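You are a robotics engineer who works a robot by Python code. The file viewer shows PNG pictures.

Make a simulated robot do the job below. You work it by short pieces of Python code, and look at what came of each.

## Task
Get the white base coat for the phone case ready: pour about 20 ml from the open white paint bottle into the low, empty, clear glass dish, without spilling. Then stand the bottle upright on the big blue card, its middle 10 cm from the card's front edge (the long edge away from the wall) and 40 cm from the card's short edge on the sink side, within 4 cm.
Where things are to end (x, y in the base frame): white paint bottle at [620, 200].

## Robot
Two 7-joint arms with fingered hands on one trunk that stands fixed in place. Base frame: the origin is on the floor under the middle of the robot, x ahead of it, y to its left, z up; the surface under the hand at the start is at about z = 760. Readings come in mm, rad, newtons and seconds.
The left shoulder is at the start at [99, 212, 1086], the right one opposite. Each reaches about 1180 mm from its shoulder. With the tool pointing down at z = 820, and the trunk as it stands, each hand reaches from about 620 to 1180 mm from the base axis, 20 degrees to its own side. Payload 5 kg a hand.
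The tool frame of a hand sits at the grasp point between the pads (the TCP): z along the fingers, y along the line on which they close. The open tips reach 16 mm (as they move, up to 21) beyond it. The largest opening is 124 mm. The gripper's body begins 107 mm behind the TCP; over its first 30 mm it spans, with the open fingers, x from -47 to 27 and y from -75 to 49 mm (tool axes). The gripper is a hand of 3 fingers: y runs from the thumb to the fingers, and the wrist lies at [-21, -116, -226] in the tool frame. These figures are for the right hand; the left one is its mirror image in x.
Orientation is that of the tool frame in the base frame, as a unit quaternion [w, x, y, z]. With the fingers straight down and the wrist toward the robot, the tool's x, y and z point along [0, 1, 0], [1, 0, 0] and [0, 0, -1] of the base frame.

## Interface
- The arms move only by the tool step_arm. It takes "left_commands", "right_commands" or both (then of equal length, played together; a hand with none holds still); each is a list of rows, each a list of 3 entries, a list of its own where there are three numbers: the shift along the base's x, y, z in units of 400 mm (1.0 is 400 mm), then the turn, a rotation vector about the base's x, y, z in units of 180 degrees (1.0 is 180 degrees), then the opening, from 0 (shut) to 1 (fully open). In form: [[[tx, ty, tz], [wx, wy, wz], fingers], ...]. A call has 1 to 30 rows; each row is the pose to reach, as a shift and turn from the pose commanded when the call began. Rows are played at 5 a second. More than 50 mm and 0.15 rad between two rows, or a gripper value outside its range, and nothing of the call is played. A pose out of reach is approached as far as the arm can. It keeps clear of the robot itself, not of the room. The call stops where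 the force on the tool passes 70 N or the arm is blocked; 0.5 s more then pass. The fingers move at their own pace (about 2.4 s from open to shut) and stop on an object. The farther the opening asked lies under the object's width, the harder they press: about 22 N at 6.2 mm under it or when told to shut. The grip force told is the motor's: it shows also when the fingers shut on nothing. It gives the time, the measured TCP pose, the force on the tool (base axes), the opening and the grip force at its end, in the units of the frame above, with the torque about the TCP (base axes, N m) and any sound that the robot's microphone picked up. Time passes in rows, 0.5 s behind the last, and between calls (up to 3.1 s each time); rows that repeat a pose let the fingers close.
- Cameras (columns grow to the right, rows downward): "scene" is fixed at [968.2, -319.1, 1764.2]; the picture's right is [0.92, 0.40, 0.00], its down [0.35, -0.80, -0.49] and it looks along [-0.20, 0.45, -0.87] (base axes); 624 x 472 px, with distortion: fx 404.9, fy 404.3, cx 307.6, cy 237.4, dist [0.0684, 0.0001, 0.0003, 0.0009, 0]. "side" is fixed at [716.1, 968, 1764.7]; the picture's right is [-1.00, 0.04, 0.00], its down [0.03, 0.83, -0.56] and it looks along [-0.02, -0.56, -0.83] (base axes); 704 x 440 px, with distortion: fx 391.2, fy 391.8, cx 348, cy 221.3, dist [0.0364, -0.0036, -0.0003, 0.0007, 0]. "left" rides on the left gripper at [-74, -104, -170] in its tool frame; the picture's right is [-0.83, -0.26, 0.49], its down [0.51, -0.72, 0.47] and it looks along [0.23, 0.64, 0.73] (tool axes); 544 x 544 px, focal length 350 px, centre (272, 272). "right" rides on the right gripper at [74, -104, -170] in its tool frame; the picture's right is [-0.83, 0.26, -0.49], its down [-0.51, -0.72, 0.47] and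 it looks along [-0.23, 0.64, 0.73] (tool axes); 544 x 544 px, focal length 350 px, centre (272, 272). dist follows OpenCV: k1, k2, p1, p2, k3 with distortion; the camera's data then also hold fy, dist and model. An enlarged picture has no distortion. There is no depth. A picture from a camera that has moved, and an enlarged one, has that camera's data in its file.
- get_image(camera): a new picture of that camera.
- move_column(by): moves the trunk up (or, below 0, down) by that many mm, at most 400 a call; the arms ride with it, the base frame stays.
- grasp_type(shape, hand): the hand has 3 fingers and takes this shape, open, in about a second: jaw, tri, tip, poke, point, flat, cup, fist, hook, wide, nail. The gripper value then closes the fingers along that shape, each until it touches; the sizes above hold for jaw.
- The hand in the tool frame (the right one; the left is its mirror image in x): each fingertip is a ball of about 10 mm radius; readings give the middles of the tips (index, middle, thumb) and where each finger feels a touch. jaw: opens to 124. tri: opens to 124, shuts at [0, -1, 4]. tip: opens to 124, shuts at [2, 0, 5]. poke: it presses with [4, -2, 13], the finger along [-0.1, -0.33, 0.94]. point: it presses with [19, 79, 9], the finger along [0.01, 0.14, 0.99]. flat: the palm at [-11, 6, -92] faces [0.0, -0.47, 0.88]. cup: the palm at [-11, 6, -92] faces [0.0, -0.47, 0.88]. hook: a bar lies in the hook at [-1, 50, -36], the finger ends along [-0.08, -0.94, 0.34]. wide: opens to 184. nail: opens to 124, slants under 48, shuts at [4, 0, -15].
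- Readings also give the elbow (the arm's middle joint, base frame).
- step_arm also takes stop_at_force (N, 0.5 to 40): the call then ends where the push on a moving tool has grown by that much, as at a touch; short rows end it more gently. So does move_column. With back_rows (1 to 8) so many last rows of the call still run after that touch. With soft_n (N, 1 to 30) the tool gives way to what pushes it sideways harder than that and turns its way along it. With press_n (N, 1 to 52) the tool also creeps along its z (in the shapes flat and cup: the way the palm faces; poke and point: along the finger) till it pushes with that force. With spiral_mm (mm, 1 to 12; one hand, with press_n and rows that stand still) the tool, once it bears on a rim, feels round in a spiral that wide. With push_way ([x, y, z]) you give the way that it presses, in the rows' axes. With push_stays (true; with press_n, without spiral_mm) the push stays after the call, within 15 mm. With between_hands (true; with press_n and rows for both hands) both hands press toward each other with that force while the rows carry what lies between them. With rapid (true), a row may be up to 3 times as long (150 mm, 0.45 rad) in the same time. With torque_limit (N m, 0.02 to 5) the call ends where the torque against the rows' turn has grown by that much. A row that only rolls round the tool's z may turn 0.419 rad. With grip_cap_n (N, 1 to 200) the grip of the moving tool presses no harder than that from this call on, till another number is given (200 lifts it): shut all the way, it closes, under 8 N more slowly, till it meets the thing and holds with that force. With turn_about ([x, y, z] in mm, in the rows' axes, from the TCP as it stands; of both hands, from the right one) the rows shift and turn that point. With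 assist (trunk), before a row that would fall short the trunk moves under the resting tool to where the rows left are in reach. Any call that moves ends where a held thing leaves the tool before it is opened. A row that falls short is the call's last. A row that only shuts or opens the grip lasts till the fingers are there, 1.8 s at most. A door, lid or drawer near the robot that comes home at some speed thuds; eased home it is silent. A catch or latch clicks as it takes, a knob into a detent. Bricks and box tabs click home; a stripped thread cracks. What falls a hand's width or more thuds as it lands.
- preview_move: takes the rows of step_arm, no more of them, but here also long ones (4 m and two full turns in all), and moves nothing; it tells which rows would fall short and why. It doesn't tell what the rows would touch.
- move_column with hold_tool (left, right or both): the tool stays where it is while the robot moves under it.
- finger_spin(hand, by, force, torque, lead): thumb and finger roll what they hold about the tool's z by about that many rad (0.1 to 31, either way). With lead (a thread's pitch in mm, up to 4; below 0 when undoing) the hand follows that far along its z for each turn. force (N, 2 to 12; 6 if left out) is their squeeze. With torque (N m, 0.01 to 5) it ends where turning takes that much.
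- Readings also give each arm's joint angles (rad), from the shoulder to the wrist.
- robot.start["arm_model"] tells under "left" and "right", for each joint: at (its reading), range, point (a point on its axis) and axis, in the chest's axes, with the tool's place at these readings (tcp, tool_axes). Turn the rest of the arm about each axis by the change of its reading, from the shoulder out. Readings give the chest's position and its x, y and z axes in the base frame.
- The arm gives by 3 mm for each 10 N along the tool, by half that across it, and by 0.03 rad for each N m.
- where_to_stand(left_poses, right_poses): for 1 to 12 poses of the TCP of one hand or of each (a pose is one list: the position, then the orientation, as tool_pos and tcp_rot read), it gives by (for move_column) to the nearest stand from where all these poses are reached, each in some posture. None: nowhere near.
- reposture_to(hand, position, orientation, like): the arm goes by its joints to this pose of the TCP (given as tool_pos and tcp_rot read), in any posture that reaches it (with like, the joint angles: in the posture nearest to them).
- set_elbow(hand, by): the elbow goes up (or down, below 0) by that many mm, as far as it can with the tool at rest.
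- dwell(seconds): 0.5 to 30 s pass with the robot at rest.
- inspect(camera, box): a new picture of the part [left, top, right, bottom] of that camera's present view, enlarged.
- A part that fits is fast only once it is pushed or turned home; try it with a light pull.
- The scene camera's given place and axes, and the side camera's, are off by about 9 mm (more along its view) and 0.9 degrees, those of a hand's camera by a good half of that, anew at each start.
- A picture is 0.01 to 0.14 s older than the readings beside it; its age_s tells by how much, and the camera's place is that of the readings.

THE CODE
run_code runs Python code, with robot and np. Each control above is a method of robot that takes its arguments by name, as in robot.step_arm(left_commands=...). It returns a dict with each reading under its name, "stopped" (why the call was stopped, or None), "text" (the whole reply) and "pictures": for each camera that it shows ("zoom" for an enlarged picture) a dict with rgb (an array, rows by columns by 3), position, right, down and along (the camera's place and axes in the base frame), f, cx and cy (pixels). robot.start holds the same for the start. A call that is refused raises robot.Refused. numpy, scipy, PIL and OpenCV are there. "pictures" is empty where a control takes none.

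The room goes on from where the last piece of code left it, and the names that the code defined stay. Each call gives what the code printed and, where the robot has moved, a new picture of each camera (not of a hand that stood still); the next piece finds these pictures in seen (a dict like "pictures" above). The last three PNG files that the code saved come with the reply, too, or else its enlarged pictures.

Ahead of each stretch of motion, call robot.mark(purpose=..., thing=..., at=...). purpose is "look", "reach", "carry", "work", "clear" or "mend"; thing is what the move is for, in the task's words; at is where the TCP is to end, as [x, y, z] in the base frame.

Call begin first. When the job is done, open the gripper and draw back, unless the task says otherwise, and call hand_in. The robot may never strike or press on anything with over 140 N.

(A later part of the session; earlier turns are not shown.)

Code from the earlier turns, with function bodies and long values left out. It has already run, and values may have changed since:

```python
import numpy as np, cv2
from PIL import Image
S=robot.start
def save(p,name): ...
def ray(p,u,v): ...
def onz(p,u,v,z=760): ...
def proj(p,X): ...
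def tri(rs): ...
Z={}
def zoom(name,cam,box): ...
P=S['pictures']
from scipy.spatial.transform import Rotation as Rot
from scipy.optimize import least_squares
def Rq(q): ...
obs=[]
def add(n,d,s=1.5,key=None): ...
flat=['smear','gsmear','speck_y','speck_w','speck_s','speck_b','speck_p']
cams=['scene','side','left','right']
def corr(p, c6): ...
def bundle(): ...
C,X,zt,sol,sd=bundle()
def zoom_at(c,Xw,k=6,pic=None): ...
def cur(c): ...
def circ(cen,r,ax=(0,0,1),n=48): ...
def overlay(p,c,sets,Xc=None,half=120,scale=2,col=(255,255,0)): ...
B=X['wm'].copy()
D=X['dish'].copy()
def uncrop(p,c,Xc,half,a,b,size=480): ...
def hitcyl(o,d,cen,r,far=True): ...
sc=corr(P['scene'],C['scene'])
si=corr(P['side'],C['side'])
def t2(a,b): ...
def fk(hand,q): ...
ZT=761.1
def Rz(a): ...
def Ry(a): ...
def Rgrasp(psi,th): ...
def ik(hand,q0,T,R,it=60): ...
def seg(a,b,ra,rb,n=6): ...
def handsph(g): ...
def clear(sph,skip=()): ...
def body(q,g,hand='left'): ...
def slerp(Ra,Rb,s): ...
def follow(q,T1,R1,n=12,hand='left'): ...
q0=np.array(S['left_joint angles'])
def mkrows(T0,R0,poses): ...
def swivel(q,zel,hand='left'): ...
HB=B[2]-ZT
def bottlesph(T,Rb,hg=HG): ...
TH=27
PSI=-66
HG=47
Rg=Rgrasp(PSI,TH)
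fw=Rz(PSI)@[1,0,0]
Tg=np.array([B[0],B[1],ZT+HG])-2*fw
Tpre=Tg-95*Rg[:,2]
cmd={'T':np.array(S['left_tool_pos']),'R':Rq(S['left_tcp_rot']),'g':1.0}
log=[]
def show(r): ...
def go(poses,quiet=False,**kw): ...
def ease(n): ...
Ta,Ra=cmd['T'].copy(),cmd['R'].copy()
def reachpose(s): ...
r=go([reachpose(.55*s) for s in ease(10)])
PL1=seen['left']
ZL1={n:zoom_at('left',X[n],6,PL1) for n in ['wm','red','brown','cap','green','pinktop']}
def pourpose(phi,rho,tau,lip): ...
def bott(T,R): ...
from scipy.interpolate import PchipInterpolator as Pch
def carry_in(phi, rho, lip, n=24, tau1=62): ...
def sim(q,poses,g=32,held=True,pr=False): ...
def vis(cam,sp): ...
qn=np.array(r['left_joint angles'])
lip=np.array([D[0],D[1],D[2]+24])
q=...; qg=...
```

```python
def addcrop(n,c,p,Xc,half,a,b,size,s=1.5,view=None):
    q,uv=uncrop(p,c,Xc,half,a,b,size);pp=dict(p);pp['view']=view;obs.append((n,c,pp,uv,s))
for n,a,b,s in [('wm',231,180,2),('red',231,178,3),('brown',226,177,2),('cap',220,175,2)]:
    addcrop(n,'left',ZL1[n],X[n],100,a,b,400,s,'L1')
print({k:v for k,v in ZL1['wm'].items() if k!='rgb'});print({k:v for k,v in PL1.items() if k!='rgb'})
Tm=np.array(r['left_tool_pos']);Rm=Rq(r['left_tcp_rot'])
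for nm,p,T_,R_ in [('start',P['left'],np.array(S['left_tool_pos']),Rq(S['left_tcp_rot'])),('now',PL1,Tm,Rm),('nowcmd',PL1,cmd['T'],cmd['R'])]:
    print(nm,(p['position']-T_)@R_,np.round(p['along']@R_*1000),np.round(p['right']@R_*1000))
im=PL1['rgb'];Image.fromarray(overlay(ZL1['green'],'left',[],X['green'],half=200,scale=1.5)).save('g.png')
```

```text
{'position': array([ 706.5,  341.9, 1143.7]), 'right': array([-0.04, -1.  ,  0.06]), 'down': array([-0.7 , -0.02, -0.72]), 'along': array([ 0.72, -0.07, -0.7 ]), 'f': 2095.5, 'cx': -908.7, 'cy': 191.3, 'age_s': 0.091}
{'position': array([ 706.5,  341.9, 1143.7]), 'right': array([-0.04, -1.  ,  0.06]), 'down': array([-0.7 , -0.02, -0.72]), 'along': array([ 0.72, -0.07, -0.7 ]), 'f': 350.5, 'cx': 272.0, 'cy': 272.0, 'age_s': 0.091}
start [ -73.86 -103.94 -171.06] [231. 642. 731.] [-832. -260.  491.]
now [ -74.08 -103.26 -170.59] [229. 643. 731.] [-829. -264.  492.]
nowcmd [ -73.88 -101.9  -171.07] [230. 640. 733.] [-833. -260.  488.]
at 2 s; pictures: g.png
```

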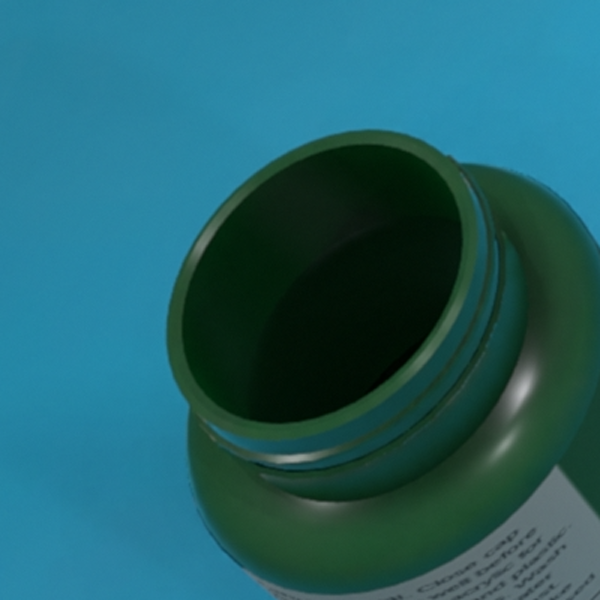

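```python
addcrop('green','left',ZL1['green'],X['green'],200,324,283,600,3,'L1')
def bundle():
    names=sorted({o[0] for o in obs})
    views=sorted({(o[1],o[2].get('view') or '0') for o in obs if o[1] in('left','right')})
    nv=len(views)
    X0=[X[n] if n in X else tri([ray(o[2],*o[3]) for o in obs if o[0]==n])[0] for n in names]
    def f(x):
        Cc=x[:24].reshape(4,6);V=x[25:25+6*nv].reshape(-1,6);XX=x[25+6*nv:].reshape(-1,3);r=[]
        for n,c,p,uv,s in obs:
            c6=Cc[cams.index(c)]+(V[views.index((c,p.get('view') or '0'))] if c in('left','right') else 0)
            r+=list((proj(corr(p,c6),XX[names.index(n)])[0]-uv)/s)
        for i,c in enumerate(cams):
            k=1 if i<2 else .55
            r+=list(Cc[i,:3]/(np.array([4.5,4.5,7])*k))+list(Cc[i,3:]/(np.radians(.55)*k))
        for v in V: r+=list(v[:3]/.5)+list(v[3:]/np.radians(.1))
        for n in flat: r.append((XX[names.index(n)][2]-x[24])/.4)
        r.append((x[24]-761)/3)
        return np.array(r)
    sol=least_squares(f,np.r_[np.zeros(24),761,np.zeros(6*nv),np.ravel(X0)],x_scale='jac')
    sd=np.sqrt(np.diag(np.linalg.inv(sol.jac.T@sol.jac)))
    return {c:sol.x[6*i:6*i+6] for i,c in enumerate(cams)},dict(zip(names,sol.x[25+6*nv:].reshape(-1,3))),sol.x[24],sol,dict(zip(names,sd[25+6*nv:].reshape(-1,3))),dict(zip(views,sol.x[25:25+6*nv].reshape(-1,6)))
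C,X,zt,sol,sd,V=bundle()
print('cost',sol.cost,len(sol.fun),'zt',zt)
for c in cams: print(c,C[c][:3],np.degrees(C[c][3:]))
for v in V: print(v,V[v][:3],np.degrees(V[v][3:]))
for n in ['wm','red','dish','green']: print(n,X[n],sd[n])
B=X['wm'].copy();D=X['dish'].copy();ZT=zt;HB=B[2]-ZT
Tg=np.array([B[0],B[1],ZT+HG])-2*fw;Tpre=Tg-95*Rg[:,2]
qp,e=follow(qn,Tpre,Rg);qp=swivel(qp,975);print(qp)
for s in np.linspace(0,1,9):
    q=qn+(qp-qn)*s;sp,arm,pts=body(q,58);print(fk('left',q)[0].round(),pts[3].round(),clear(sp)[:2],clear(arm)[:2])
```

```text
cost 9.268458018632877 168 zt 762.1958759395063
scene [0.8  0.79 1.14] [ 0.02 -0.17  0.32]
side [ 1.31  0.64 -8.67] [-0.01 -0.44  0.01]
left [-1.18 -1.92  1.18] [ 0.1  -0.05 -0.03]
right [-0.44  0.52 -2.65] [-0.08 -0.28  0.08]
('left', '0') [ 0.13 -0.16 -0.1 ] [ 0.08  0.04 -0.04]
('left', 'L1') [-0.18  0.08  0.12] [-0.07 -0.05  0.03]
('right', '0') [-0.02  0.02 -0.04] [-0.01 -0.03  0.01]
wm [992.24  75.76 854.22] [2.39 1.75 1.97]
red [923.52  37.4  857.18] [2.31 1.76 1.97]
dish [858.99 350.64 790.57] [2.34 1.6  2.23]
green [805.55 457.26 853.13] [2.23 1.6  2.09]
[ 1.83  0.89 -1.36  1.61  0.66 -0.39  2.01]
[825. 331. 967.] [348. 543. 845.] [(135, 'green'), (156, 'dish')] [(70, 'table'), (211, 'green')]
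[861. 295. 964.] [361. 544. 861.] [(153, 'dish'), (169, 'green')] [(72, 'table'), (191, 'green')]
[891. 262. 958.] [373. 546. 877.] [(157, 'dish'), (164, 'palette')] [(76, 'table'), (175, 'green')]
[915. 232. 948.] [383. 547. 894.] [(154, 'palette'), (157, 'wcap')] [(83, 'table'), (161, 'green')]
[934. 206. 935.] [391. 549. 910.] [(135, 'wcap'), (141, 'palette')] [(90, 'table'), (148, 'green')]
[948. 185. 919.] [398. 551. 926.] [(115, 'red'), (116, 'wcap')] [(99, 'table'), (135, 'green')]
[956. 169. 899.] [403. 554. 943.] [(92, 'red'), (97, 'wcap')] [(101, 'table'), (124, 'green')]
[959. 159. 877.] [407. 557. 959.] [(76, 'wcap'), (77, 'red')] [(103, 'table'), (108, 'green')]
[957. 155. 852.] [409. 560. 975.] [(55, 'wcap'), (63, 'palette')] [(90, 'green'), (101, 'gcap')]
at 2 s; pictures: none, as the robot has not moved
```

```python
def quat(R):
    x,y,z,w=Rot.from_matrix(R).as_quat();return [float(w),float(x),float(y),float(z)]
robot.mark(purpose='reach',thing='white paint bottle',at=list(map(float,Tg)))
r=robot.reposture_to(hand='left',position=list(map(float,Tpre)),orientation=quat(Rg),like=list(map(float,qp)))
show(r);log.append(r)
if r['stopped'] is None: cmd['T'],cmd['R']=Tpre.copy(),Rg.copy()
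print(np.array(r['left_tool_pos'])-Tpre,np.degrees(Rot.from_matrix(Rq(r['left_tcp_rot'])@Rg.T).as_rotvec()),r['left_fingertips'])
```

```text
t 5.4 stopped None
  left_tool_pos [957.6, 154.7, 852.3]
  left_tcp_rot [0.44, 0.465, 0.713, -0.285]
  left_wrist_force [-1.3, 0.8, 0.0]
  left_wrist_torque [0.03, -0.01, 0.02]
  left_finger_gap 57.4
  left_grip_force 0.0
  left_joint angles [1.812, 0.885, -1.33, 1.613, 0.672, -0.396, 1.979]
  left_elbow [407.4, 557.6, 966.8]
  chest position [85.4, 1.5, 1096.0]
[ 0.6  -0.21 -0.02] [-0.17 -0.25 -0.12] [[-7.7, 38.2, 4.0], [15.9, 38.8, 3.9], [0.1, -38.3, 4.3]]
at 5 s; pictures: scene, left, side
```

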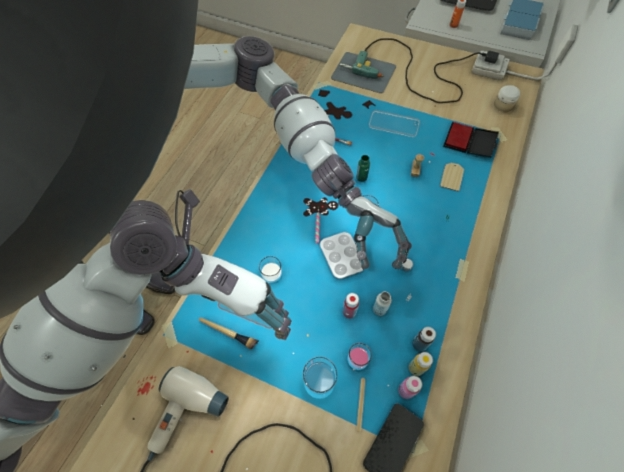

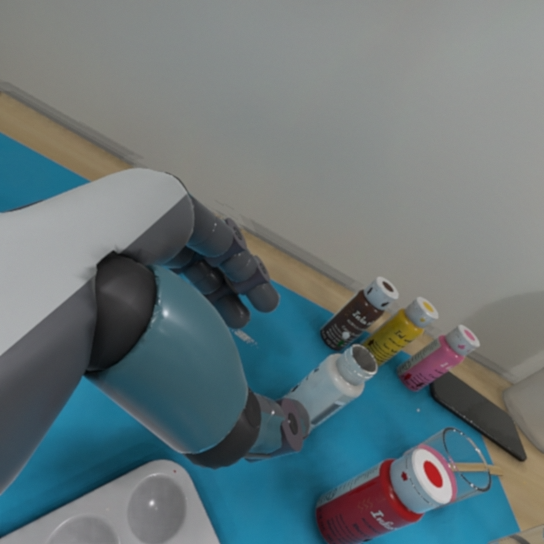

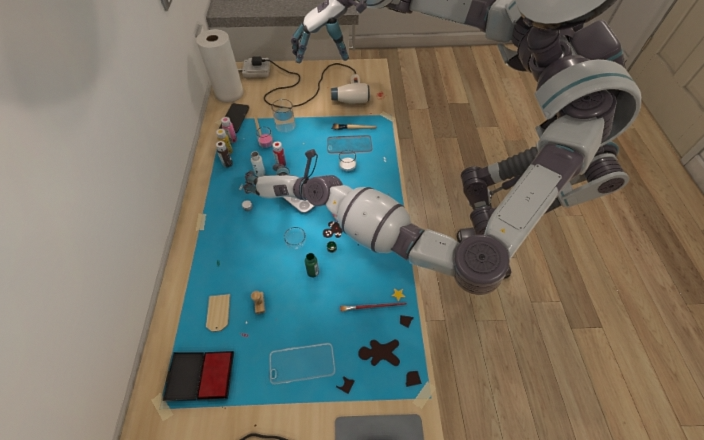

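```python
PL2=cur('left')
ZL2={n:zoom_at('left',X[n],6,PL2) for n in ['wm','red','brown','pinktop']}
Image.fromarray(np.hstack([overlay(ZL2[n],'left',[circ(X[n],11.7 if n in('wm','green') else 7,n=16)],X[n],half=130,scale=360/260,col=(255,0,0)) for n in ZL2])).save('l2.png')
def tipsw(r): return np.array(r['left_tool_pos'])+np.array(r['left_fingertips'])@Rq(r['left_tcp_rot']).T
def drawtips(p,c,r):
    im=p['rgb'].copy();q=corr(p,C[c])
    for tp in tipsw(r):
        u=proj(q,tp)[0];rr=10*q['f']/((tp-q['position'])@q['along'])
        cv2.circle(im,(int(u[0]*16),int(u[1]*16)),int(rr*16),(255,255,0),1,cv2.LINE_AA,4)
    return im
Tm=np.array(r['left_tool_pos'])
a=drawtips(zoom_at('scene',Tm,5,P['scene']),'scene',r);b=drawtips(zoom_at('side',Tm,5,P['side']),'side',r);c=drawtips(zoom_at('left',Tm,2.2,PL2),'left',r)
Image.fromarray(np.hstack([a[:440,100:550],b[:440,150:600],cv2.resize(c,(440,440))])).save('tips.png')
```

```text
at 5 s; pictures: l2.png, tips.png
```

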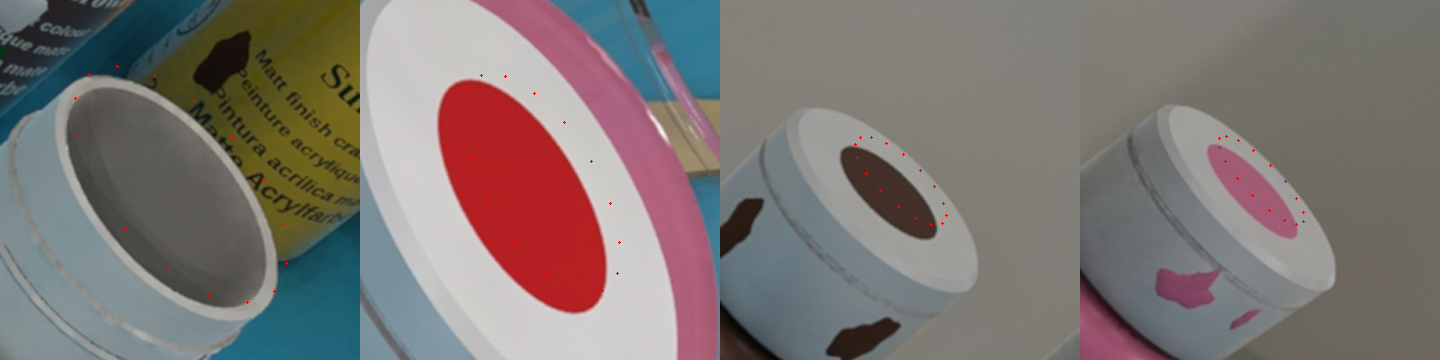

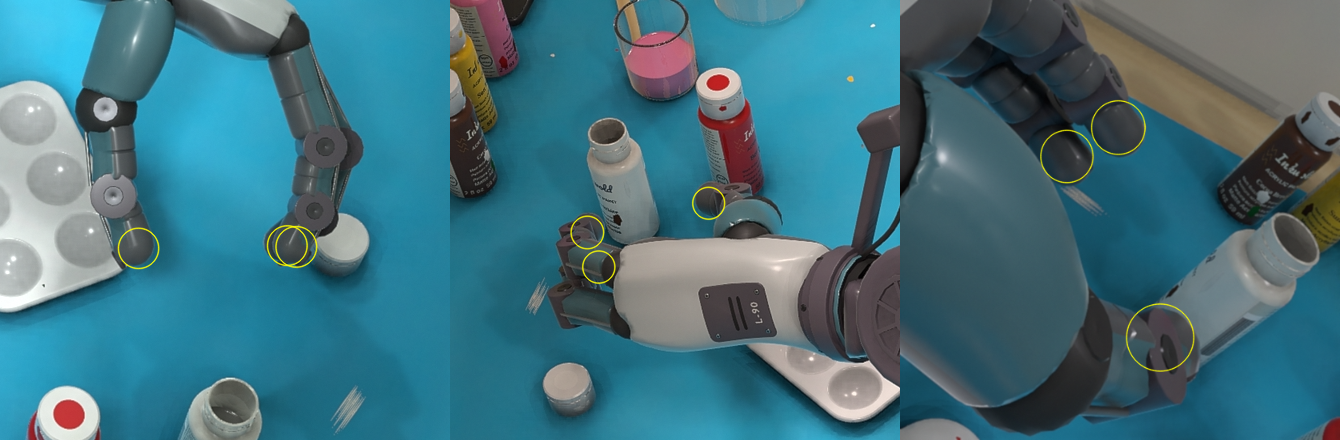

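```python
for n,a,b,s in [('wm',167,192,2),('red',162,196,2),('brown',169,193,2),('pinktop',173,191,2)]:
    addcrop(n,'left',ZL2[n],X[n],130,a,b,360,s,'L2')
C,X,zt,sol,sd,V=bundle()
print('cost',sol.cost,len(sol.fun),'zt',zt)
for c in cams: print(c,C[c][:3],np.degrees(C[c][3:]))
for n in ['wm','red','dish','green']: print(n,X[n],sd[n])
B=X['wm'].copy();D=X['dish'].copy();ZT=zt;HB=B[2]-ZT
Tg=np.array([B[0],B[1],ZT+HG])-2*fw
print(Tg,HB)
assert np.linalg.norm(Tg-(Tpre+95*Rg[:,2]))<5
robot.mark(purpose='reach',thing='white paint bottle',at=list(map(float,Tg)))
Ta=cmd['T'].copy()
r=go([(Ta+(Tg-Ta)*s,Rg,.46) for s in ease(9)],stop_at_force=6)
```

```text
cost 10.248702614420333 182 zt 761.1642879837516
scene [0.34 1.47 1.29] [ 0.   -0.16  0.35]
side [ 0.93  0.57 -7.96] [-0.02 -0.43  0.02]
left [-0.03 -1.72  1.71] [ 0.11 -0.07 -0.03]
right [-0.31  0.93 -2.1 ] [-0.14 -0.27  0.08]
wm [992.34  75.05 853.34] [2.27 1.37 1.7 ]
red [923.54  36.69 856.2 ] [2.15 1.44 1.7 ]
dish [859.09 349.99 789.55] [2.24 1.35 2.  ]
green [805.68 456.63 852.12] [2.13 1.41 1.86]
[991.53  76.87 808.16] 92.17118722606494
t 9.8 stopped None
  left_tool_pos [992.3, 77.0, 808.0]
  left_tcp_rot [0.44, 0.465, 0.713, -0.285]
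  left_wrist_force [0.2, 0.7, -0.8]
  left_wrist_torque [0.03, -0.01, 0.02]
  left_finger_gap 57.4
  left_grip_force 0.1
  left_joint angles [1.751, 0.702, -1.297, 1.477, 0.527, -0.417, 2.042]
  left_elbow [449.2, 494.4, 928.8]
  chest position [82.1, 0.2, 1098.8]
  err [ 0.77  0.13 -0.16] [-0.17 -0.25 -0.12]
at 10 s; pictures: scene, left, side
```

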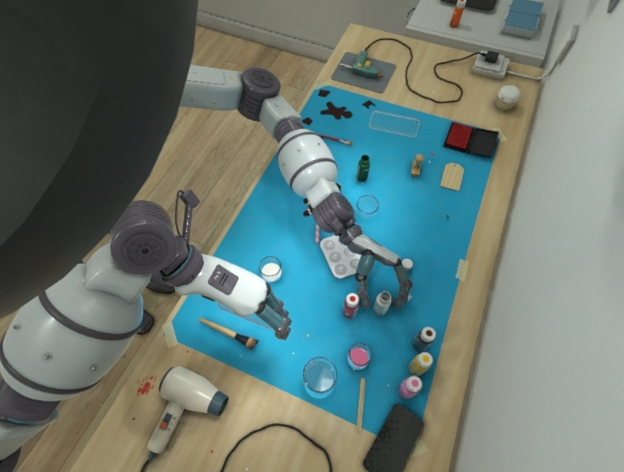

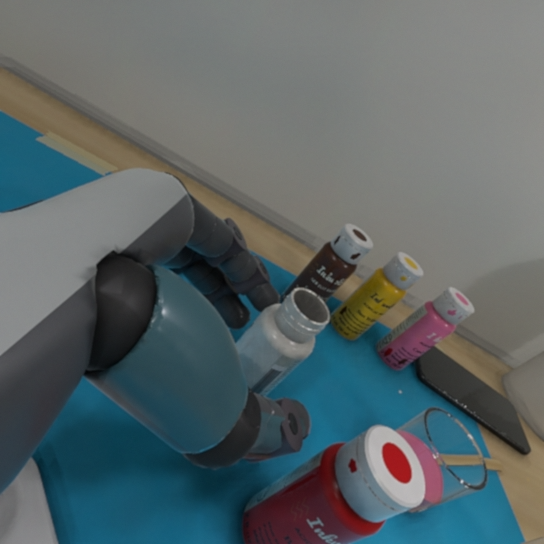

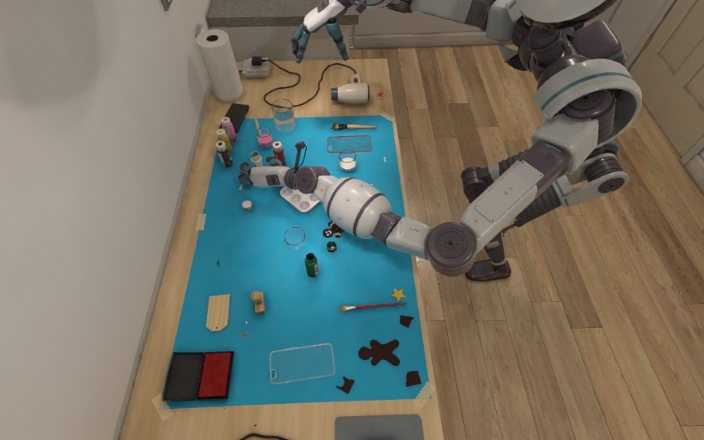

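```python
PL3=cur('left')
a=drawtips(zoom_at('scene',B-[0,0,30],6,P['scene']),'scene',r);Z['g_l']=zoom_at('left',B-[0,0,25],2.5,PL3)
c=drawtips(Z['g_l'],'left',r)
Image.fromarray(np.hstack([a,cv2.resize(c,(a.shape[0],a.shape[0]))])).save('tips.png')
ZL3=zoom_at('left',B,6,PL3)
Image.fromarray(overlay(ZL3,'left',[circ(B,11.7,n=24)],B,half=200,scale=1.5,col=(255,0,0))).save('l3.png')
print((tipsw(r)-B)@Rz(PSI))
```

```text
[[  5.32  38.93 -40.15]
 [ -5.39  39.61 -61.18]
 [  1.91 -37.54 -47.47]]
at 10 s; pictures: tips.png, l3.png
```

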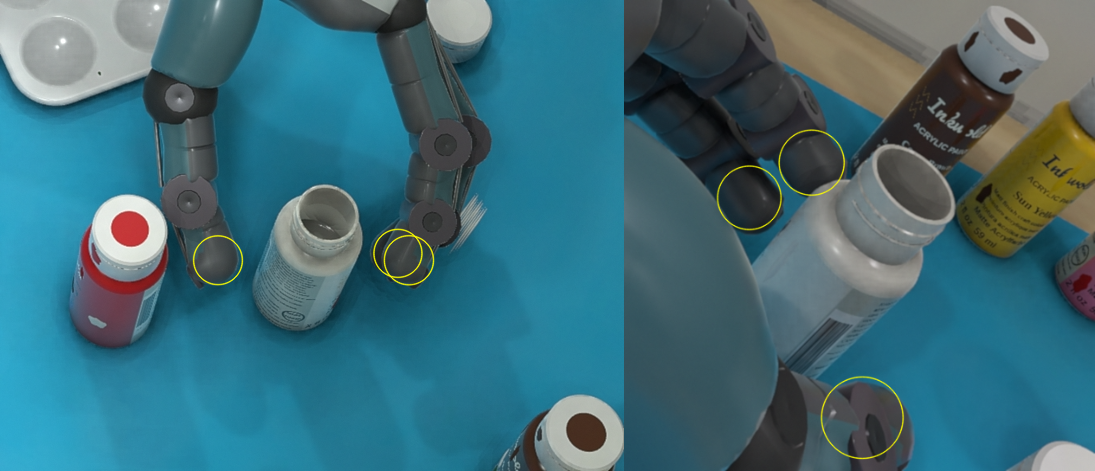

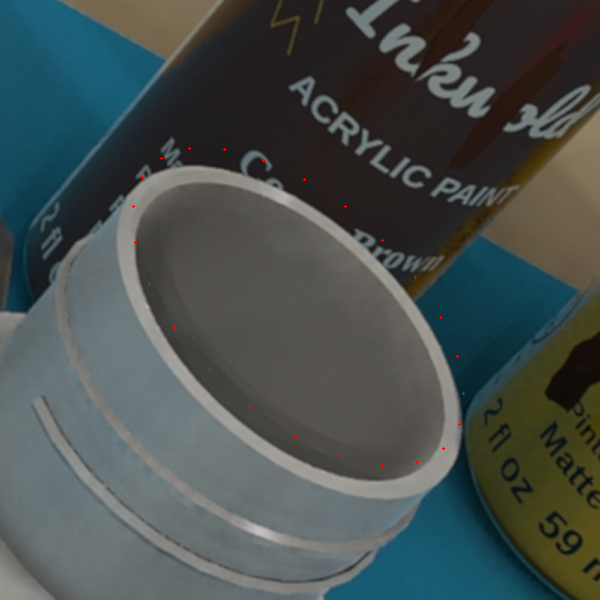

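```python
addcrop('wm','left',ZL3,B,200,289,332,600,3,'L3')
robot.mark(purpose='reach',thing='white paint bottle',at=list(map(float,Tg)))
r=go([(Tg,Rg,.32),(Tg,Rg,0.)],grip_cap_n=10)
print(r['text'])
a=drawtips(zoom_at('scene',B-[0,0,30],6,P['scene']),'scene',r);c=zoom_at('left',B-[0,0,25],2.5,PL3)['rgb']
Image.fromarray(np.hstack([a,cv2.resize(c,(a.shape[0],a.shape[0]))])).save('tips.png')
ZL4=zoom_at('left',B,6,PL3)
Image.fromarray(overlay(ZL4,'left',[circ(B,11.7,n=24)],B,half=200,scale=1.5,col=(255,0,0))).save('l3.png')
```

```text
t 11.7 stopped None
  left_tool_pos [991.2, 76.4, 807.9]
  left_tcp_rot [0.441, 0.466, 0.713, -0.284]
  left_wrist_force [-0.1, 0.1, 0.4]
  left_wrist_torque [0.0, -0.01, -0.03]
  left_finger_gap 32.4
  left_grip_force 10.2
  left_joint angles [1.751, 0.7, -1.295, 1.478, 0.525, -0.419, 2.044]
  left_elbow [452.2, 494.5, 925.7]
  chest position [82.2, 0.2, 1098.8]
  err [-0.33 -0.47 -0.26] [-0.09 -0.42 -0.12]
time: 11.7
left_tool_pos: [991.2, 76.4, 807.9]
left_tcp_rot: [0.441, 0.466, 0.713, -0.284]
left_wrist_force: [-0.1, 0.1, 0.4]
left_mean force: [0.11, 0.04, 0.0]
left_wrist_torque: [0.0, -0.01, -0.03]
left_finger_gap: 32.4
left_grip_force: 10.2
left_shape: jaw
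left_fingertips: [[-7.9, 24.1, 5.1], [15.9, 24.1, 4.1], [-0.5, -25.7, 3.5]]
left_touch: [[-7.5, 16.2, 3.9], [16.7, 16.4, 4.6], [0.3, -16.9, 3.2]]
left_joint angles: [1.751, 0.7, -1.295, 1.478, 0.525, -0.419, 2.044]
left_elbow: [452.2, 494.5, 925.7]
right_tool_pos: [766.7, -134.3, 1051.2]
right_tcp_rot: [0.0, 0.708, 0.706, 0.0]
right_wrist_force: [0.0, 0.8, -0.8]
right_mean force: [0.04, 0.01, 0.08]
right_wrist_torque: [0.0, 0.01, -0.04]
right_finger_gap: 123.7
right_grip_force: 0.0
right_shape: jaw
right_fingertips: [[8.9, 71.4, 4.0], [-16.4, 71.7, 4.9], [-0.1, -71.6, 1.9]]
right_joint angles: [2.058, 0.703, -0.96, 1.923, -2.107, 1.785, -2.166]
right_elbow: [480.6, -499.5, 1054.0]
left joints allow a turn about the tool's z of: [2.269, -2.618]
trunk travel left (down, up): [-275.0, 288.0]
chest position: [82.2, 0.2, 1098.8]
chest axes: [[0.808, 0.0, -0.5892], [0.0, 1.0, 0.0], [0.5892, 0.0, 0.808]]
at 12 s; pictures: scene, left, side, tips.png, l3.png
```

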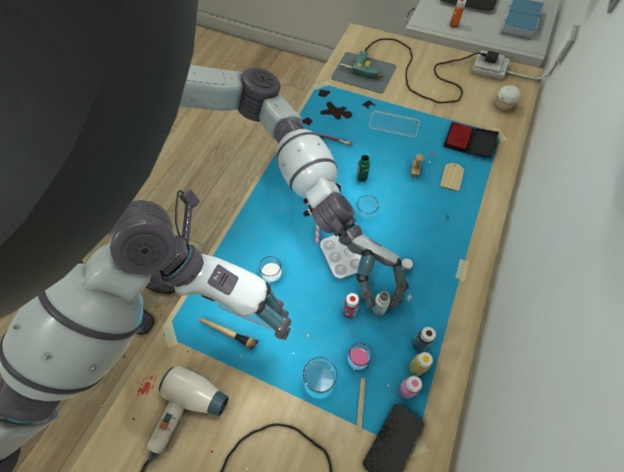

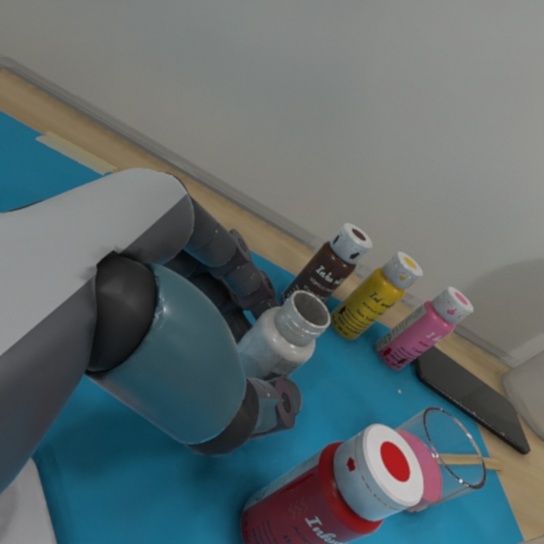

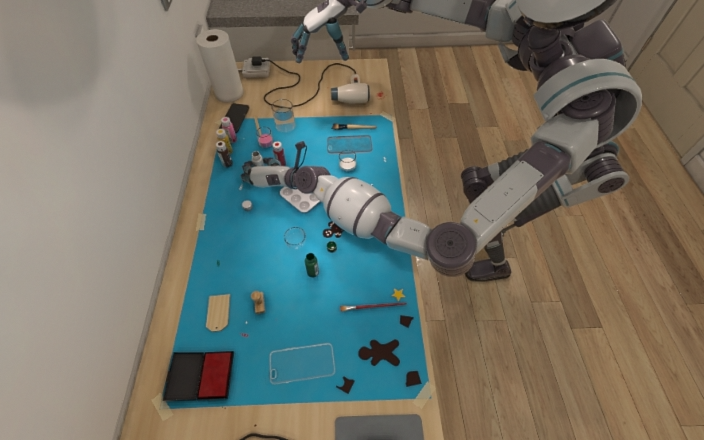

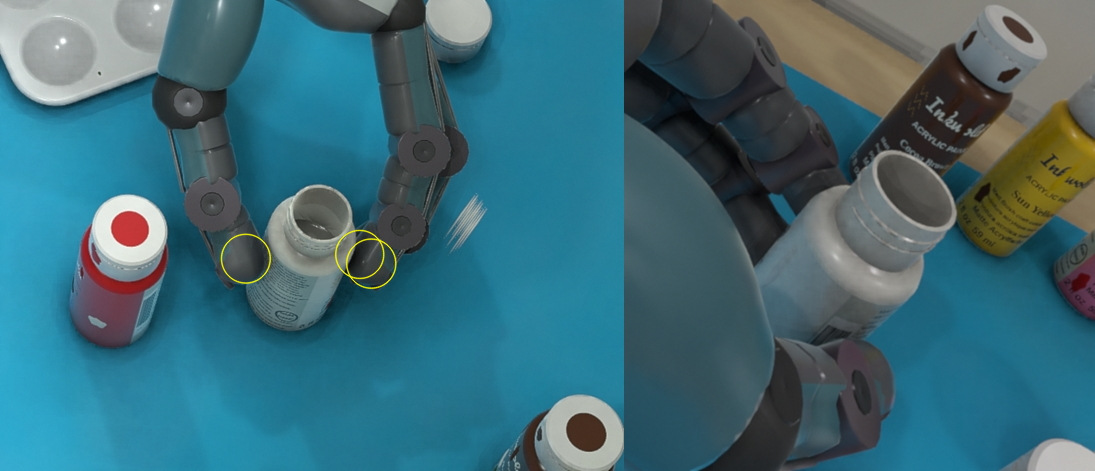

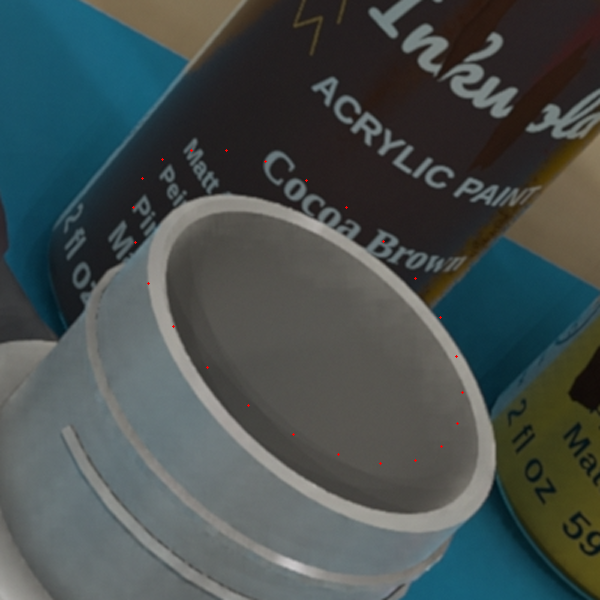

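```python
C,X,zt,sol,sd,V=bundle()
print('cost',sol.cost,'zt',zt);print(X['wm'],X['dish'],X['green'],C['left'][:3],np.degrees(C['left'][3:]))
D=X['dish'].copy();ZT=zt
Zs=zoom_at('scene',B-[0,0,30],6,P['scene'])
q,uv=uncrop(ZL4,'left',B,200,321,363,600)
M,err=tri([ray(corr(Zs,C['scene']),322,206),ray(q,*uv)]);print('mouth now',M,err)
Mt=(M-cmd['T'])@cmd['R'];print('tool frame',Mt)
Rb_t=Rg.T   # world axes at grasp, in the tool frame
# retained volume against tilt
def prof(z,ri=16.):  # inner radius over height
    return np.where(z<69,ri,np.where(z<76,10.4+(ri-10.4)*np.sqrt(np.clip(1-((z-69)/7)**2,0,1)),10.4))
zz=np.arange(1.5,92,.25)+.125
def retained(tau,ri=16.):
    t=np.radians(tau);rr=prof(zz,ri)
    x0=10.4-(92-zz)*np.cos(t)/np.sin(t)   # liquid where x>x0
    c=np.clip(x0/rr,-1,1);return (rr**2*(np.arccos(c)-c*np.sqrt(1-c*c))).sum()*.25/1000
print('V0',np.pi*16**2*(42.8-1.5)/1000,'full',(np.pi*prof(zz)**2).sum()*.25/1000)
print([(t,round(retained(t),1)) for t in range(66,96,2)])
def pourpose(phi,rho,tau,lip):
    Rb=Rz(phi)@Ry(tau);R=Rb@Rgrasp(rho,TH)
    Mw=np.array(lip)-Rb@np.array([11.2,0,0])
    return Mw-R@Mt,R,Rb
PHI=-100;RHO=12
def carry_in(phi,rho,lip,n=24,tau1=62):
    l0=cmd['T']+cmd['R']@Mt+Rz(phi)@[11.2,0,0]
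    u=lip-l0;u[2]=0
    ks=[0,.14,.3,.55,.8,1]
    L=[l0,l0+[0,0,20]+u*.01,l0+[0,0,48]+u*.13,l0+[0,0,62]+u*.55,l0+[0,0,36]+u*.91,lip+[0,0,24]]
    fl=Pch(ks,np.array(L));ft=Pch(ks,[0,0,4,22,45,tau1]);fr=Pch([0,.2,1],[PSI-phi,PSI-phi,rho])
    return [pourpose(phi,float(fr(s)),float(ft(s)),fl(s))[:2] for s in ease(n)]
lip=np.array([D[0],D[1],D[2]+24])-Rz(PHI)@[4,0,0]
ps=carry_in(PHI,RHO,lip,26)
q,Q,m=sim(np.array(r['left_joint angles']),ps+[pourpose(PHI,RHO,t,lip+[0,0,h])[:2] for t,h in [(68,10),(74,3),(80,0),(86,0),(92,0)]],pr=True)
print(robot.preview_move(left_commands=mkrows(cmd['T'],cmd['R'],[(T,R,0) for T,R in ps]+[pourpose(PHI,RHO,t,lip)[:2]+(0,) for t in (75,85,95)]))['text'])
```

```text
cost 12.335426936327906 zt 760.3820601064311
[992.22  74.37 852.59] [859.02 349.58 788.91] [805.68 456.33 851.65] [ 0.43 -1.96  1.82] [ 0.07 -0.07  0.02]
mouth now [987.98  75.18 854.52] [1.6, 1.6]
tool frame [-41.36  -3.93 -20.95]
V0 33.21543080787416 full 64.57513847207548
[(66, np.float64(50.8)), (68, np.float64(48.9)), (70, np.float64(46.6)), (72, np.float64(43.9)), (74, np.float64(40.4)), (76, np.float64(36.4)), (78, np.float64(32.0)), (80, np.float64(27.5)), (82, np.float64(23.1)), (84, np.float64(18.7)), (86, np.float64(14.4)), (88, np.float64(10.4)), (90, np.float64(6.8)), (92, np.float64(3.8)), (94, np.float64(1.6))]
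[992.  77. 810.] [ 1.76  0.71 -1.3   1.48  0.53 -0.43  2.04] [453. 495. 929.] 0.0 (23, 'table') (59, 'table') (43, 'red')
[991.  77. 813.] [ 1.76  0.71 -1.3   1.49  0.54 -0.43  2.04] [453. 496. 930.] 0.0 (25, 'red') (61, 'table') (43, 'red')
[991.  77. 816.] [ 1.77  0.71 -1.3   1.49  0.54 -0.43  2.04] [453. 497. 932.] 0.0 (25, 'red') (64, 'table') (43, 'red')
[991.  78. 821.] [ 1.77  0.71 -1.3   1.5   0.55 -0.44  2.04] [453. 498. 935.] 0.0 (25, 'red') (67, 'table') (43, 'red')
[991.  79. 826.] [ 1.78  0.72 -1.3   1.5   0.56 -0.44  2.04] [453. 500. 938.] 0.0 (25, 'red') (71, 'table') (43, 'red')
[990.  82. 832.] [ 1.79  0.73 -1.31  1.51  0.57 -0.45  2.03] [452. 503. 943.] 0.0 (26, 'red') (76, 'table') (43, 'red')
[987.  89. 840.] [ 1.81  0.74 -1.32  1.53  0.59 -0.46  2.02] [450. 509. 950.] 0.0 (28, 'red') (85, 'table') (45, 'red')
[982. 101. 849.] [ 1.83  0.77 -1.33  1.55  0.61 -0.46  2.  ] [444. 520. 961.] 0.0 (35, 'red') (96, 'table') (50, 'red')
[976. 116. 857.] [ 1.85  0.8  -1.35  1.57  0.64 -0.47  1.97] [438. 531. 972.] 0.0 (45, 'red') (103, 'green') (58, 'red')
[969. 135. 862.] [ 1.88  0.84 -1.38  1.6   0.67 -0.47  1.92] [429. 545. 984.] 0.0 (61, 'red') (108, 'green') (50, 'palette')
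[959. 162. 867.] [ 1.92  0.89 -1.42  1.63  0.71 -0.46  1.86] [ 415.  562. 1001.] 0.0 (72, 'wcap') (110, 'green') (44, 'palette')
[947. 193. 872.] [ 1.97  0.95 -1.47  1.65  0.77 -0.46  1.77] [ 399.  580. 1019.] 0.0 (74, 'wcap') (113, 'green') (43, 'palette')
[935. 224. 876.] [ 2.02  1.01 -1.52  1.68  0.84 -0.46  1.66] [ 382.  596. 1037.] 0.0 (81, 'palette') (119, 'green') (48, 'palette')
[925. 253. 879.] [ 2.07  1.05 -1.57  1.69  0.9  -0.46  1.54] [ 366.  608. 1052.] 0.0 (83, 'palette') (120, 'green') (57, 'palette')
[914. 281. 879.] [ 2.12  1.09 -1.62  1.7   0.97 -0.47  1.41] [ 352.  619. 1064.] 0.0 (86, 'dish') (123, 'green') (54, 'dish')
[904. 308. 878.] [ 2.16  1.13 -1.66  1.71  1.03 -0.48  1.28] [ 337.  628. 1074.] 0.0 (71, 'dish') (128, 'green') (40, 'dish')
[895. 333. 875.] [ 2.19  1.15 -1.69  1.71  1.08 -0.5   1.16] [ 325.  634. 1081.] 0.0 (65, 'dish') (134, 'green') (35, 'dish')
[887. 353. 871.] [ 2.22  1.17 -1.71  1.71  1.11 -0.52  1.05] [ 317.  639. 1085.] 0.0 (61, 'dish') (139, 'green') (33, 'dish')
[882. 367. 867.] [ 2.24  1.18 -1.73  1.71  1.12 -0.55  0.97] [ 314.  640. 1089.] 0.0 (57, 'dish') (143, 'green') (33, 'dish')
[879. 376. 862.] [ 2.25  1.18 -1.74  1.71  1.12 -0.58  0.91] [ 313.  641. 1091.] 0.0 (52, 'dish') (145, 'green') (34, 'dish')
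[876. 384. 856.] [ 2.26  1.18 -1.75  1.71  1.12 -0.61  0.86] [ 314.  640. 1093.] 0.0 (46, 'dish') (144, 'green') (34, 'dish')
[874. 390. 849.] [ 2.27  1.18 -1.76  1.71  1.11 -0.63  0.82] [ 316.  639. 1094.] 0.0 (40, 'dish') (142, 'green') (33, 'dish')
[873. 394. 842.] [ 2.27  1.17 -1.77  1.7   1.1  -0.65  0.8 ] [ 318.  638. 1095.] 0.0 (35, 'dish') (140, 'green') (30, 'dish')
[872. 397. 836.] [ 2.27  1.16 -1.78  1.7   1.09 -0.67  0.77] [ 321.  636. 1095.] 0.0 (31, 'dish') (137, 'green') (27, 'dish')
[872. 398. 830.] [ 2.28  1.16 -1.79  1.7   1.08 -0.68  0.76] [ 324.  635. 1095.] 0.0 (27, 'dish') (134, 'green') (23, 'dish')
[872. 399. 826.] [ 2.28  1.15 -1.8   1.7   1.07 -0.7   0.75] [ 327.  633. 1096.] 0.0 (24, 'dish') (131, 'green') (19, 'dish')
[872. 400. 817.] [ 2.27  1.13 -1.81  1.73  0.93 -0.75  0.81] [ 334.  630. 1094.] 0.0 (18, 'dish') (127, 'green') (11, 'dish')
[872. 400. 815.] [ 2.27  1.12 -1.82  1.75  0.82 -0.81  0.84] [ 341.  626. 1095.] 0.0 (17, 'dish') (129, 'green') (8, 'dish')
[872. 400. 817.] [ 2.28  1.1  -1.83  1.78  0.72 -0.89  0.86] [ 348.  621. 1096.] 0.0 (19, 'dish') (135, 'green') (8, 'dish')
[872. 399. 822.] [ 2.29  1.08 -1.84  1.8   0.63 -0.96  0.87] [ 356.  616. 1098.] 0.0 (22, 'dish') (144, 'green') (12, 'dish')
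[871. 398. 827.] [ 2.29  1.05 -1.86  1.83  0.55 -1.04  0.86] [ 365.  610. 1100.] 0.0 (26, 'dish') (152, 'green') (15, 'dish')
every row is in reach
left fingertips at the last pose, as now bent (base frame): [[895.0, 388.0, 826.0], [896.0, 408.0, 839.0], [847.0, 404.0, 821.0]]
at 12 s; pictures: scene, side, 087_zoom.png
```

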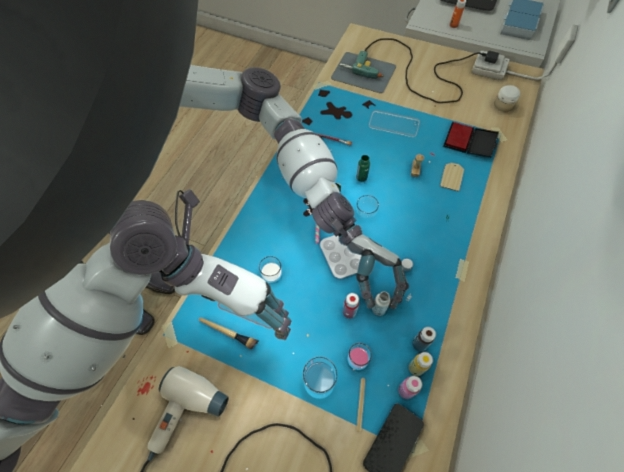

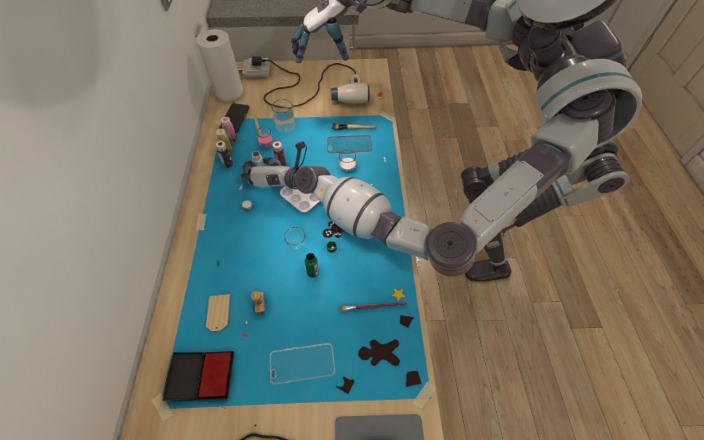

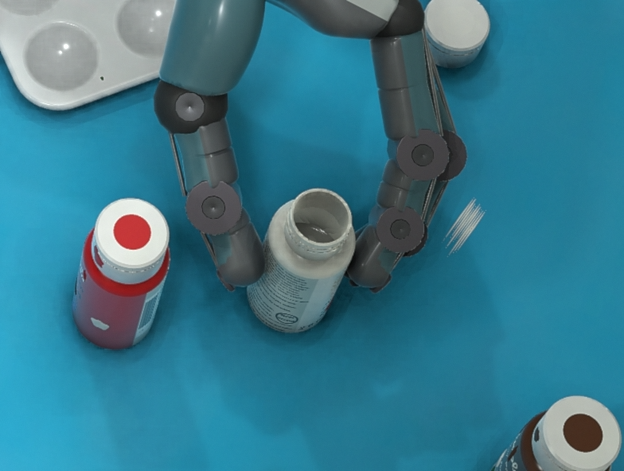

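```python
q,uv=uncrop(ZL4,'left',B,200,321,363,600)
M,err=tri([ray(corr(Zs,C['scene']),323,210),ray(q,*uv)]);print('mouth now',M,err)
Mt=(M-cmd['T'])@cmd['R'];print('tool frame',Mt)
assert np.linalg.norm(Mt-[-41,-2,-19])<4
ps=carry_in(PHI,RHO,lip,26)
robot.mark(purpose='carry',thing='white paint bottle',at=list(map(float,ps[-1][0])))
r=go([(T,R,0.) for T,R in ps])
print(r.get('left_touch'))
```

```text
mouth now [989.06  74.37 853.54] [1.4, 1.4]
tool frame [-41.01  -3.27 -19.46]
t 17.4 stopped None
  left_tool_pos [872.2, 396.6, 827.9]
  left_tcp_rot [0.078, 0.731, 0.676, 0.052]
  left_wrist_force [0.7, -0.6, -1.9]
  left_wrist_torque [-0.01, 0.02, 0.01]
  left_finger_gap 28.6
  left_grip_force 9.9
  left_joint angles [2.285, 1.148, -1.798, 1.702, 1.07, -0.702, 0.752]
  left_elbow [327.0, 634.3, 1094.3]
  chest position [82.5, 0.2, 1095.6]
  err [ 1.57 -1.94  0.7 ] [-0.19 -0.03 -0.05]
[[-7.6, 16.4, 3.8], [16.4, 15.5, 4.4], [-0.2, -18.1, 2.4]]
at 17 s; pictures: scene, left, side
```

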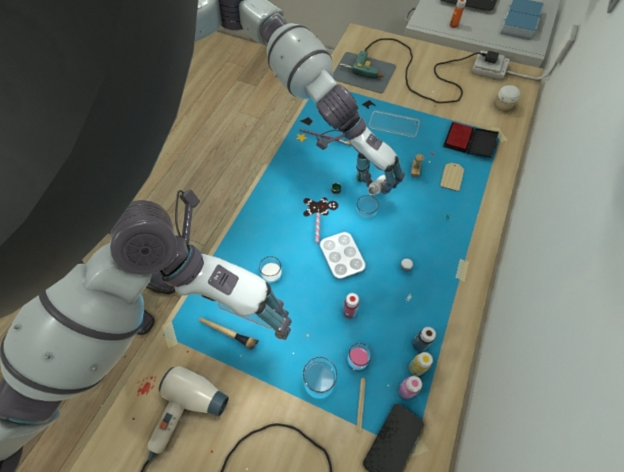

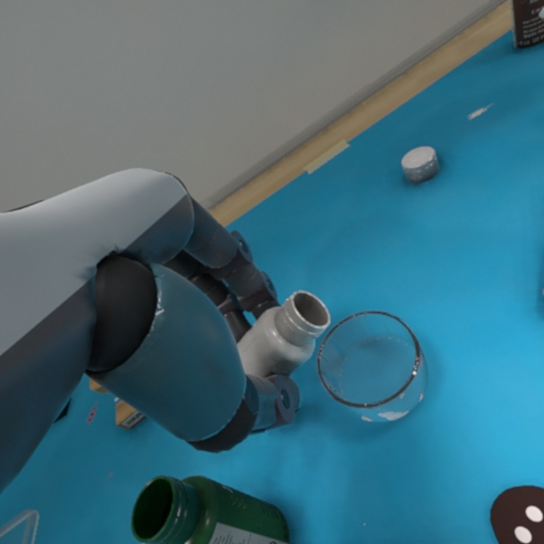

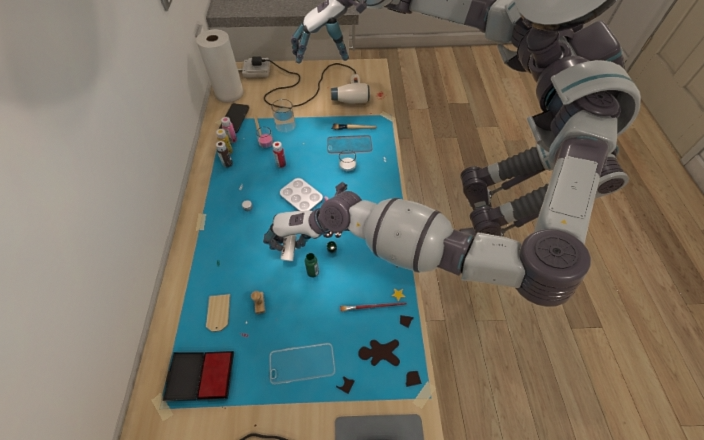

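```python
PL4=cur('left')
def views(tag,extra=()):
    zl=robot.inspect(camera='left',box=[270,275,440,445])['pictures']['zoom']
    zs=robot.inspect(camera='scene',box=[320,160,424,239])['pictures']['zoom']
    Z[tag+'l']=zl;Z[tag+'s']=zs
    return zl,zs
def dots(p,c,sets,cols=((255,0,0),(255,255,0),(0,255,0),(255,0,255)),k=1.5):
    im=cv2.resize(p['rgb'],None,fx=k,fy=k,interpolation=cv2.INTER_CUBIC);q=corr(p,C[c])
    for s,col in zip(sets,cols):
        for u in proj(q,s): cv2.circle(im,(int(u[0]*k),int(u[1]*k)),1,col,-1)
    return im
zl,zs=views('p0')
Tm=np.array(r['left_tool_pos']);Rm=Rq(r['left_tcp_rot']);ax=Rm@Rg.T@[0,0,1]
Mw=Tm+Rm@Mt;print(Mw,ax,np.degrees(np.arccos(ax[2])))
sets=[circ(D,30.8,n=36),circ(Mw,11.7,ax,n=20),circ([D[0],D[1],ZT+3],28,n=36)]
Image.fromarray(dots(zl,'left',sets)).save('a.png');Image.fromarray(dots(zs,'scene',sets)).save('b.png')
```

```text
[862.15 356.83 847.62] [-0.15 -0.87  0.47] 61.8206575887546
at 20 s; pictures: a.png, b.png
```

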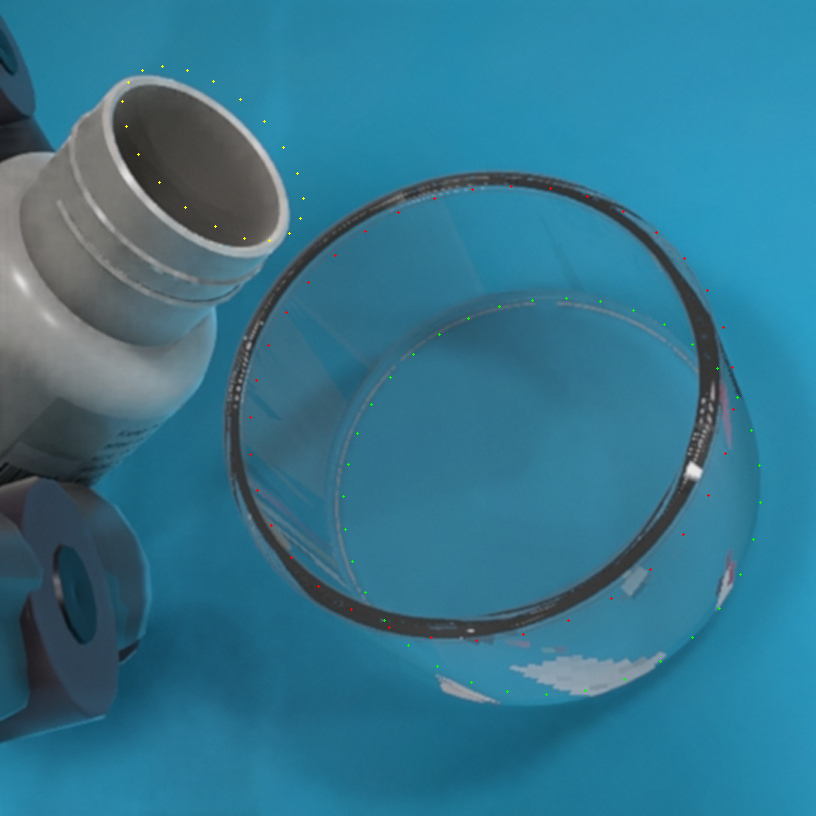

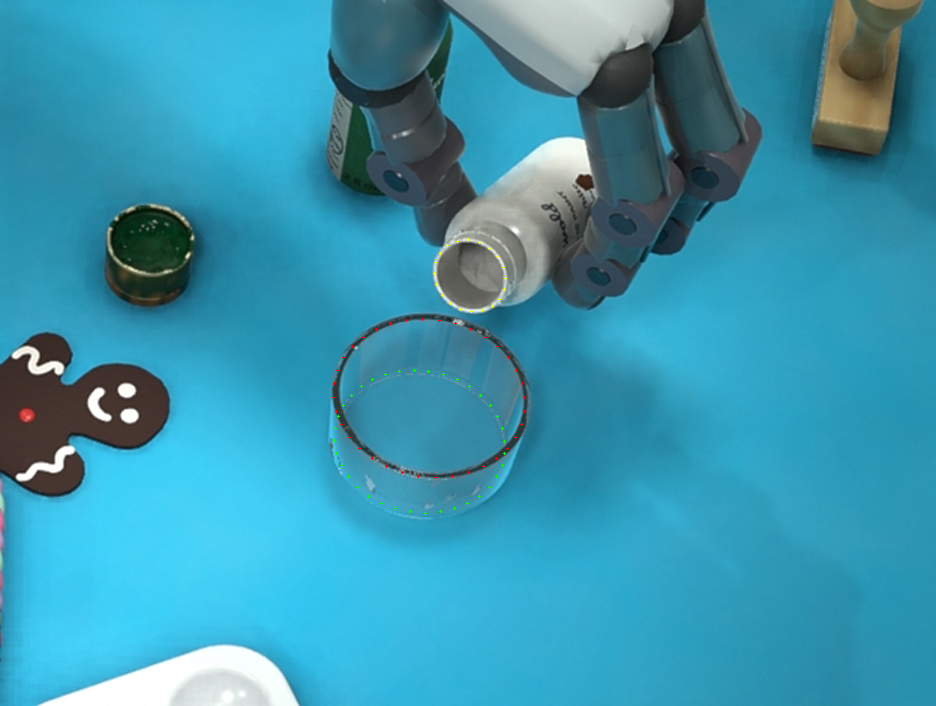

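```python
def lipat(t): return lip+[0,0,float(np.interp(t,[62,68,74,78],[24,12,4,1]))]
TAU=62.
def tilt(t1,n,hold=0,quiet=True):
    global TAU
    ts=[TAU+(t1-TAU)*s for s in ease(n)]+[t1]*hold
    r=go([pourpose(PHI,RHO,t,lipat(t))[:2]+(0.,) for t in ts],quiet=quiet);TAU=t1
    ax=Rq(r['left_tcp_rot'])@Rg.T@[0,0,1]
    print('t',r['time'],'stopped',r['stopped'],'tilt',round(np.degrees(np.arccos(ax[2])),2),'F',r.get('left_mean force'),r['left_wrist_force'])
    return r
robot.mark(purpose='work',thing='white paint bottle: pour into the glass dish',at=list(map(float,pourpose(PHI,RHO,85,lipat(85))[0])))
r=tilt(77,10)
zl,zs=views('p1')
```

```text
t 22.0 stopped None tilt 76.93 F None [-0.6, 1.1, 0.4]
at 22 s; pictures: scene, left, side, 096_zoom.png, 097_zoom.png
```

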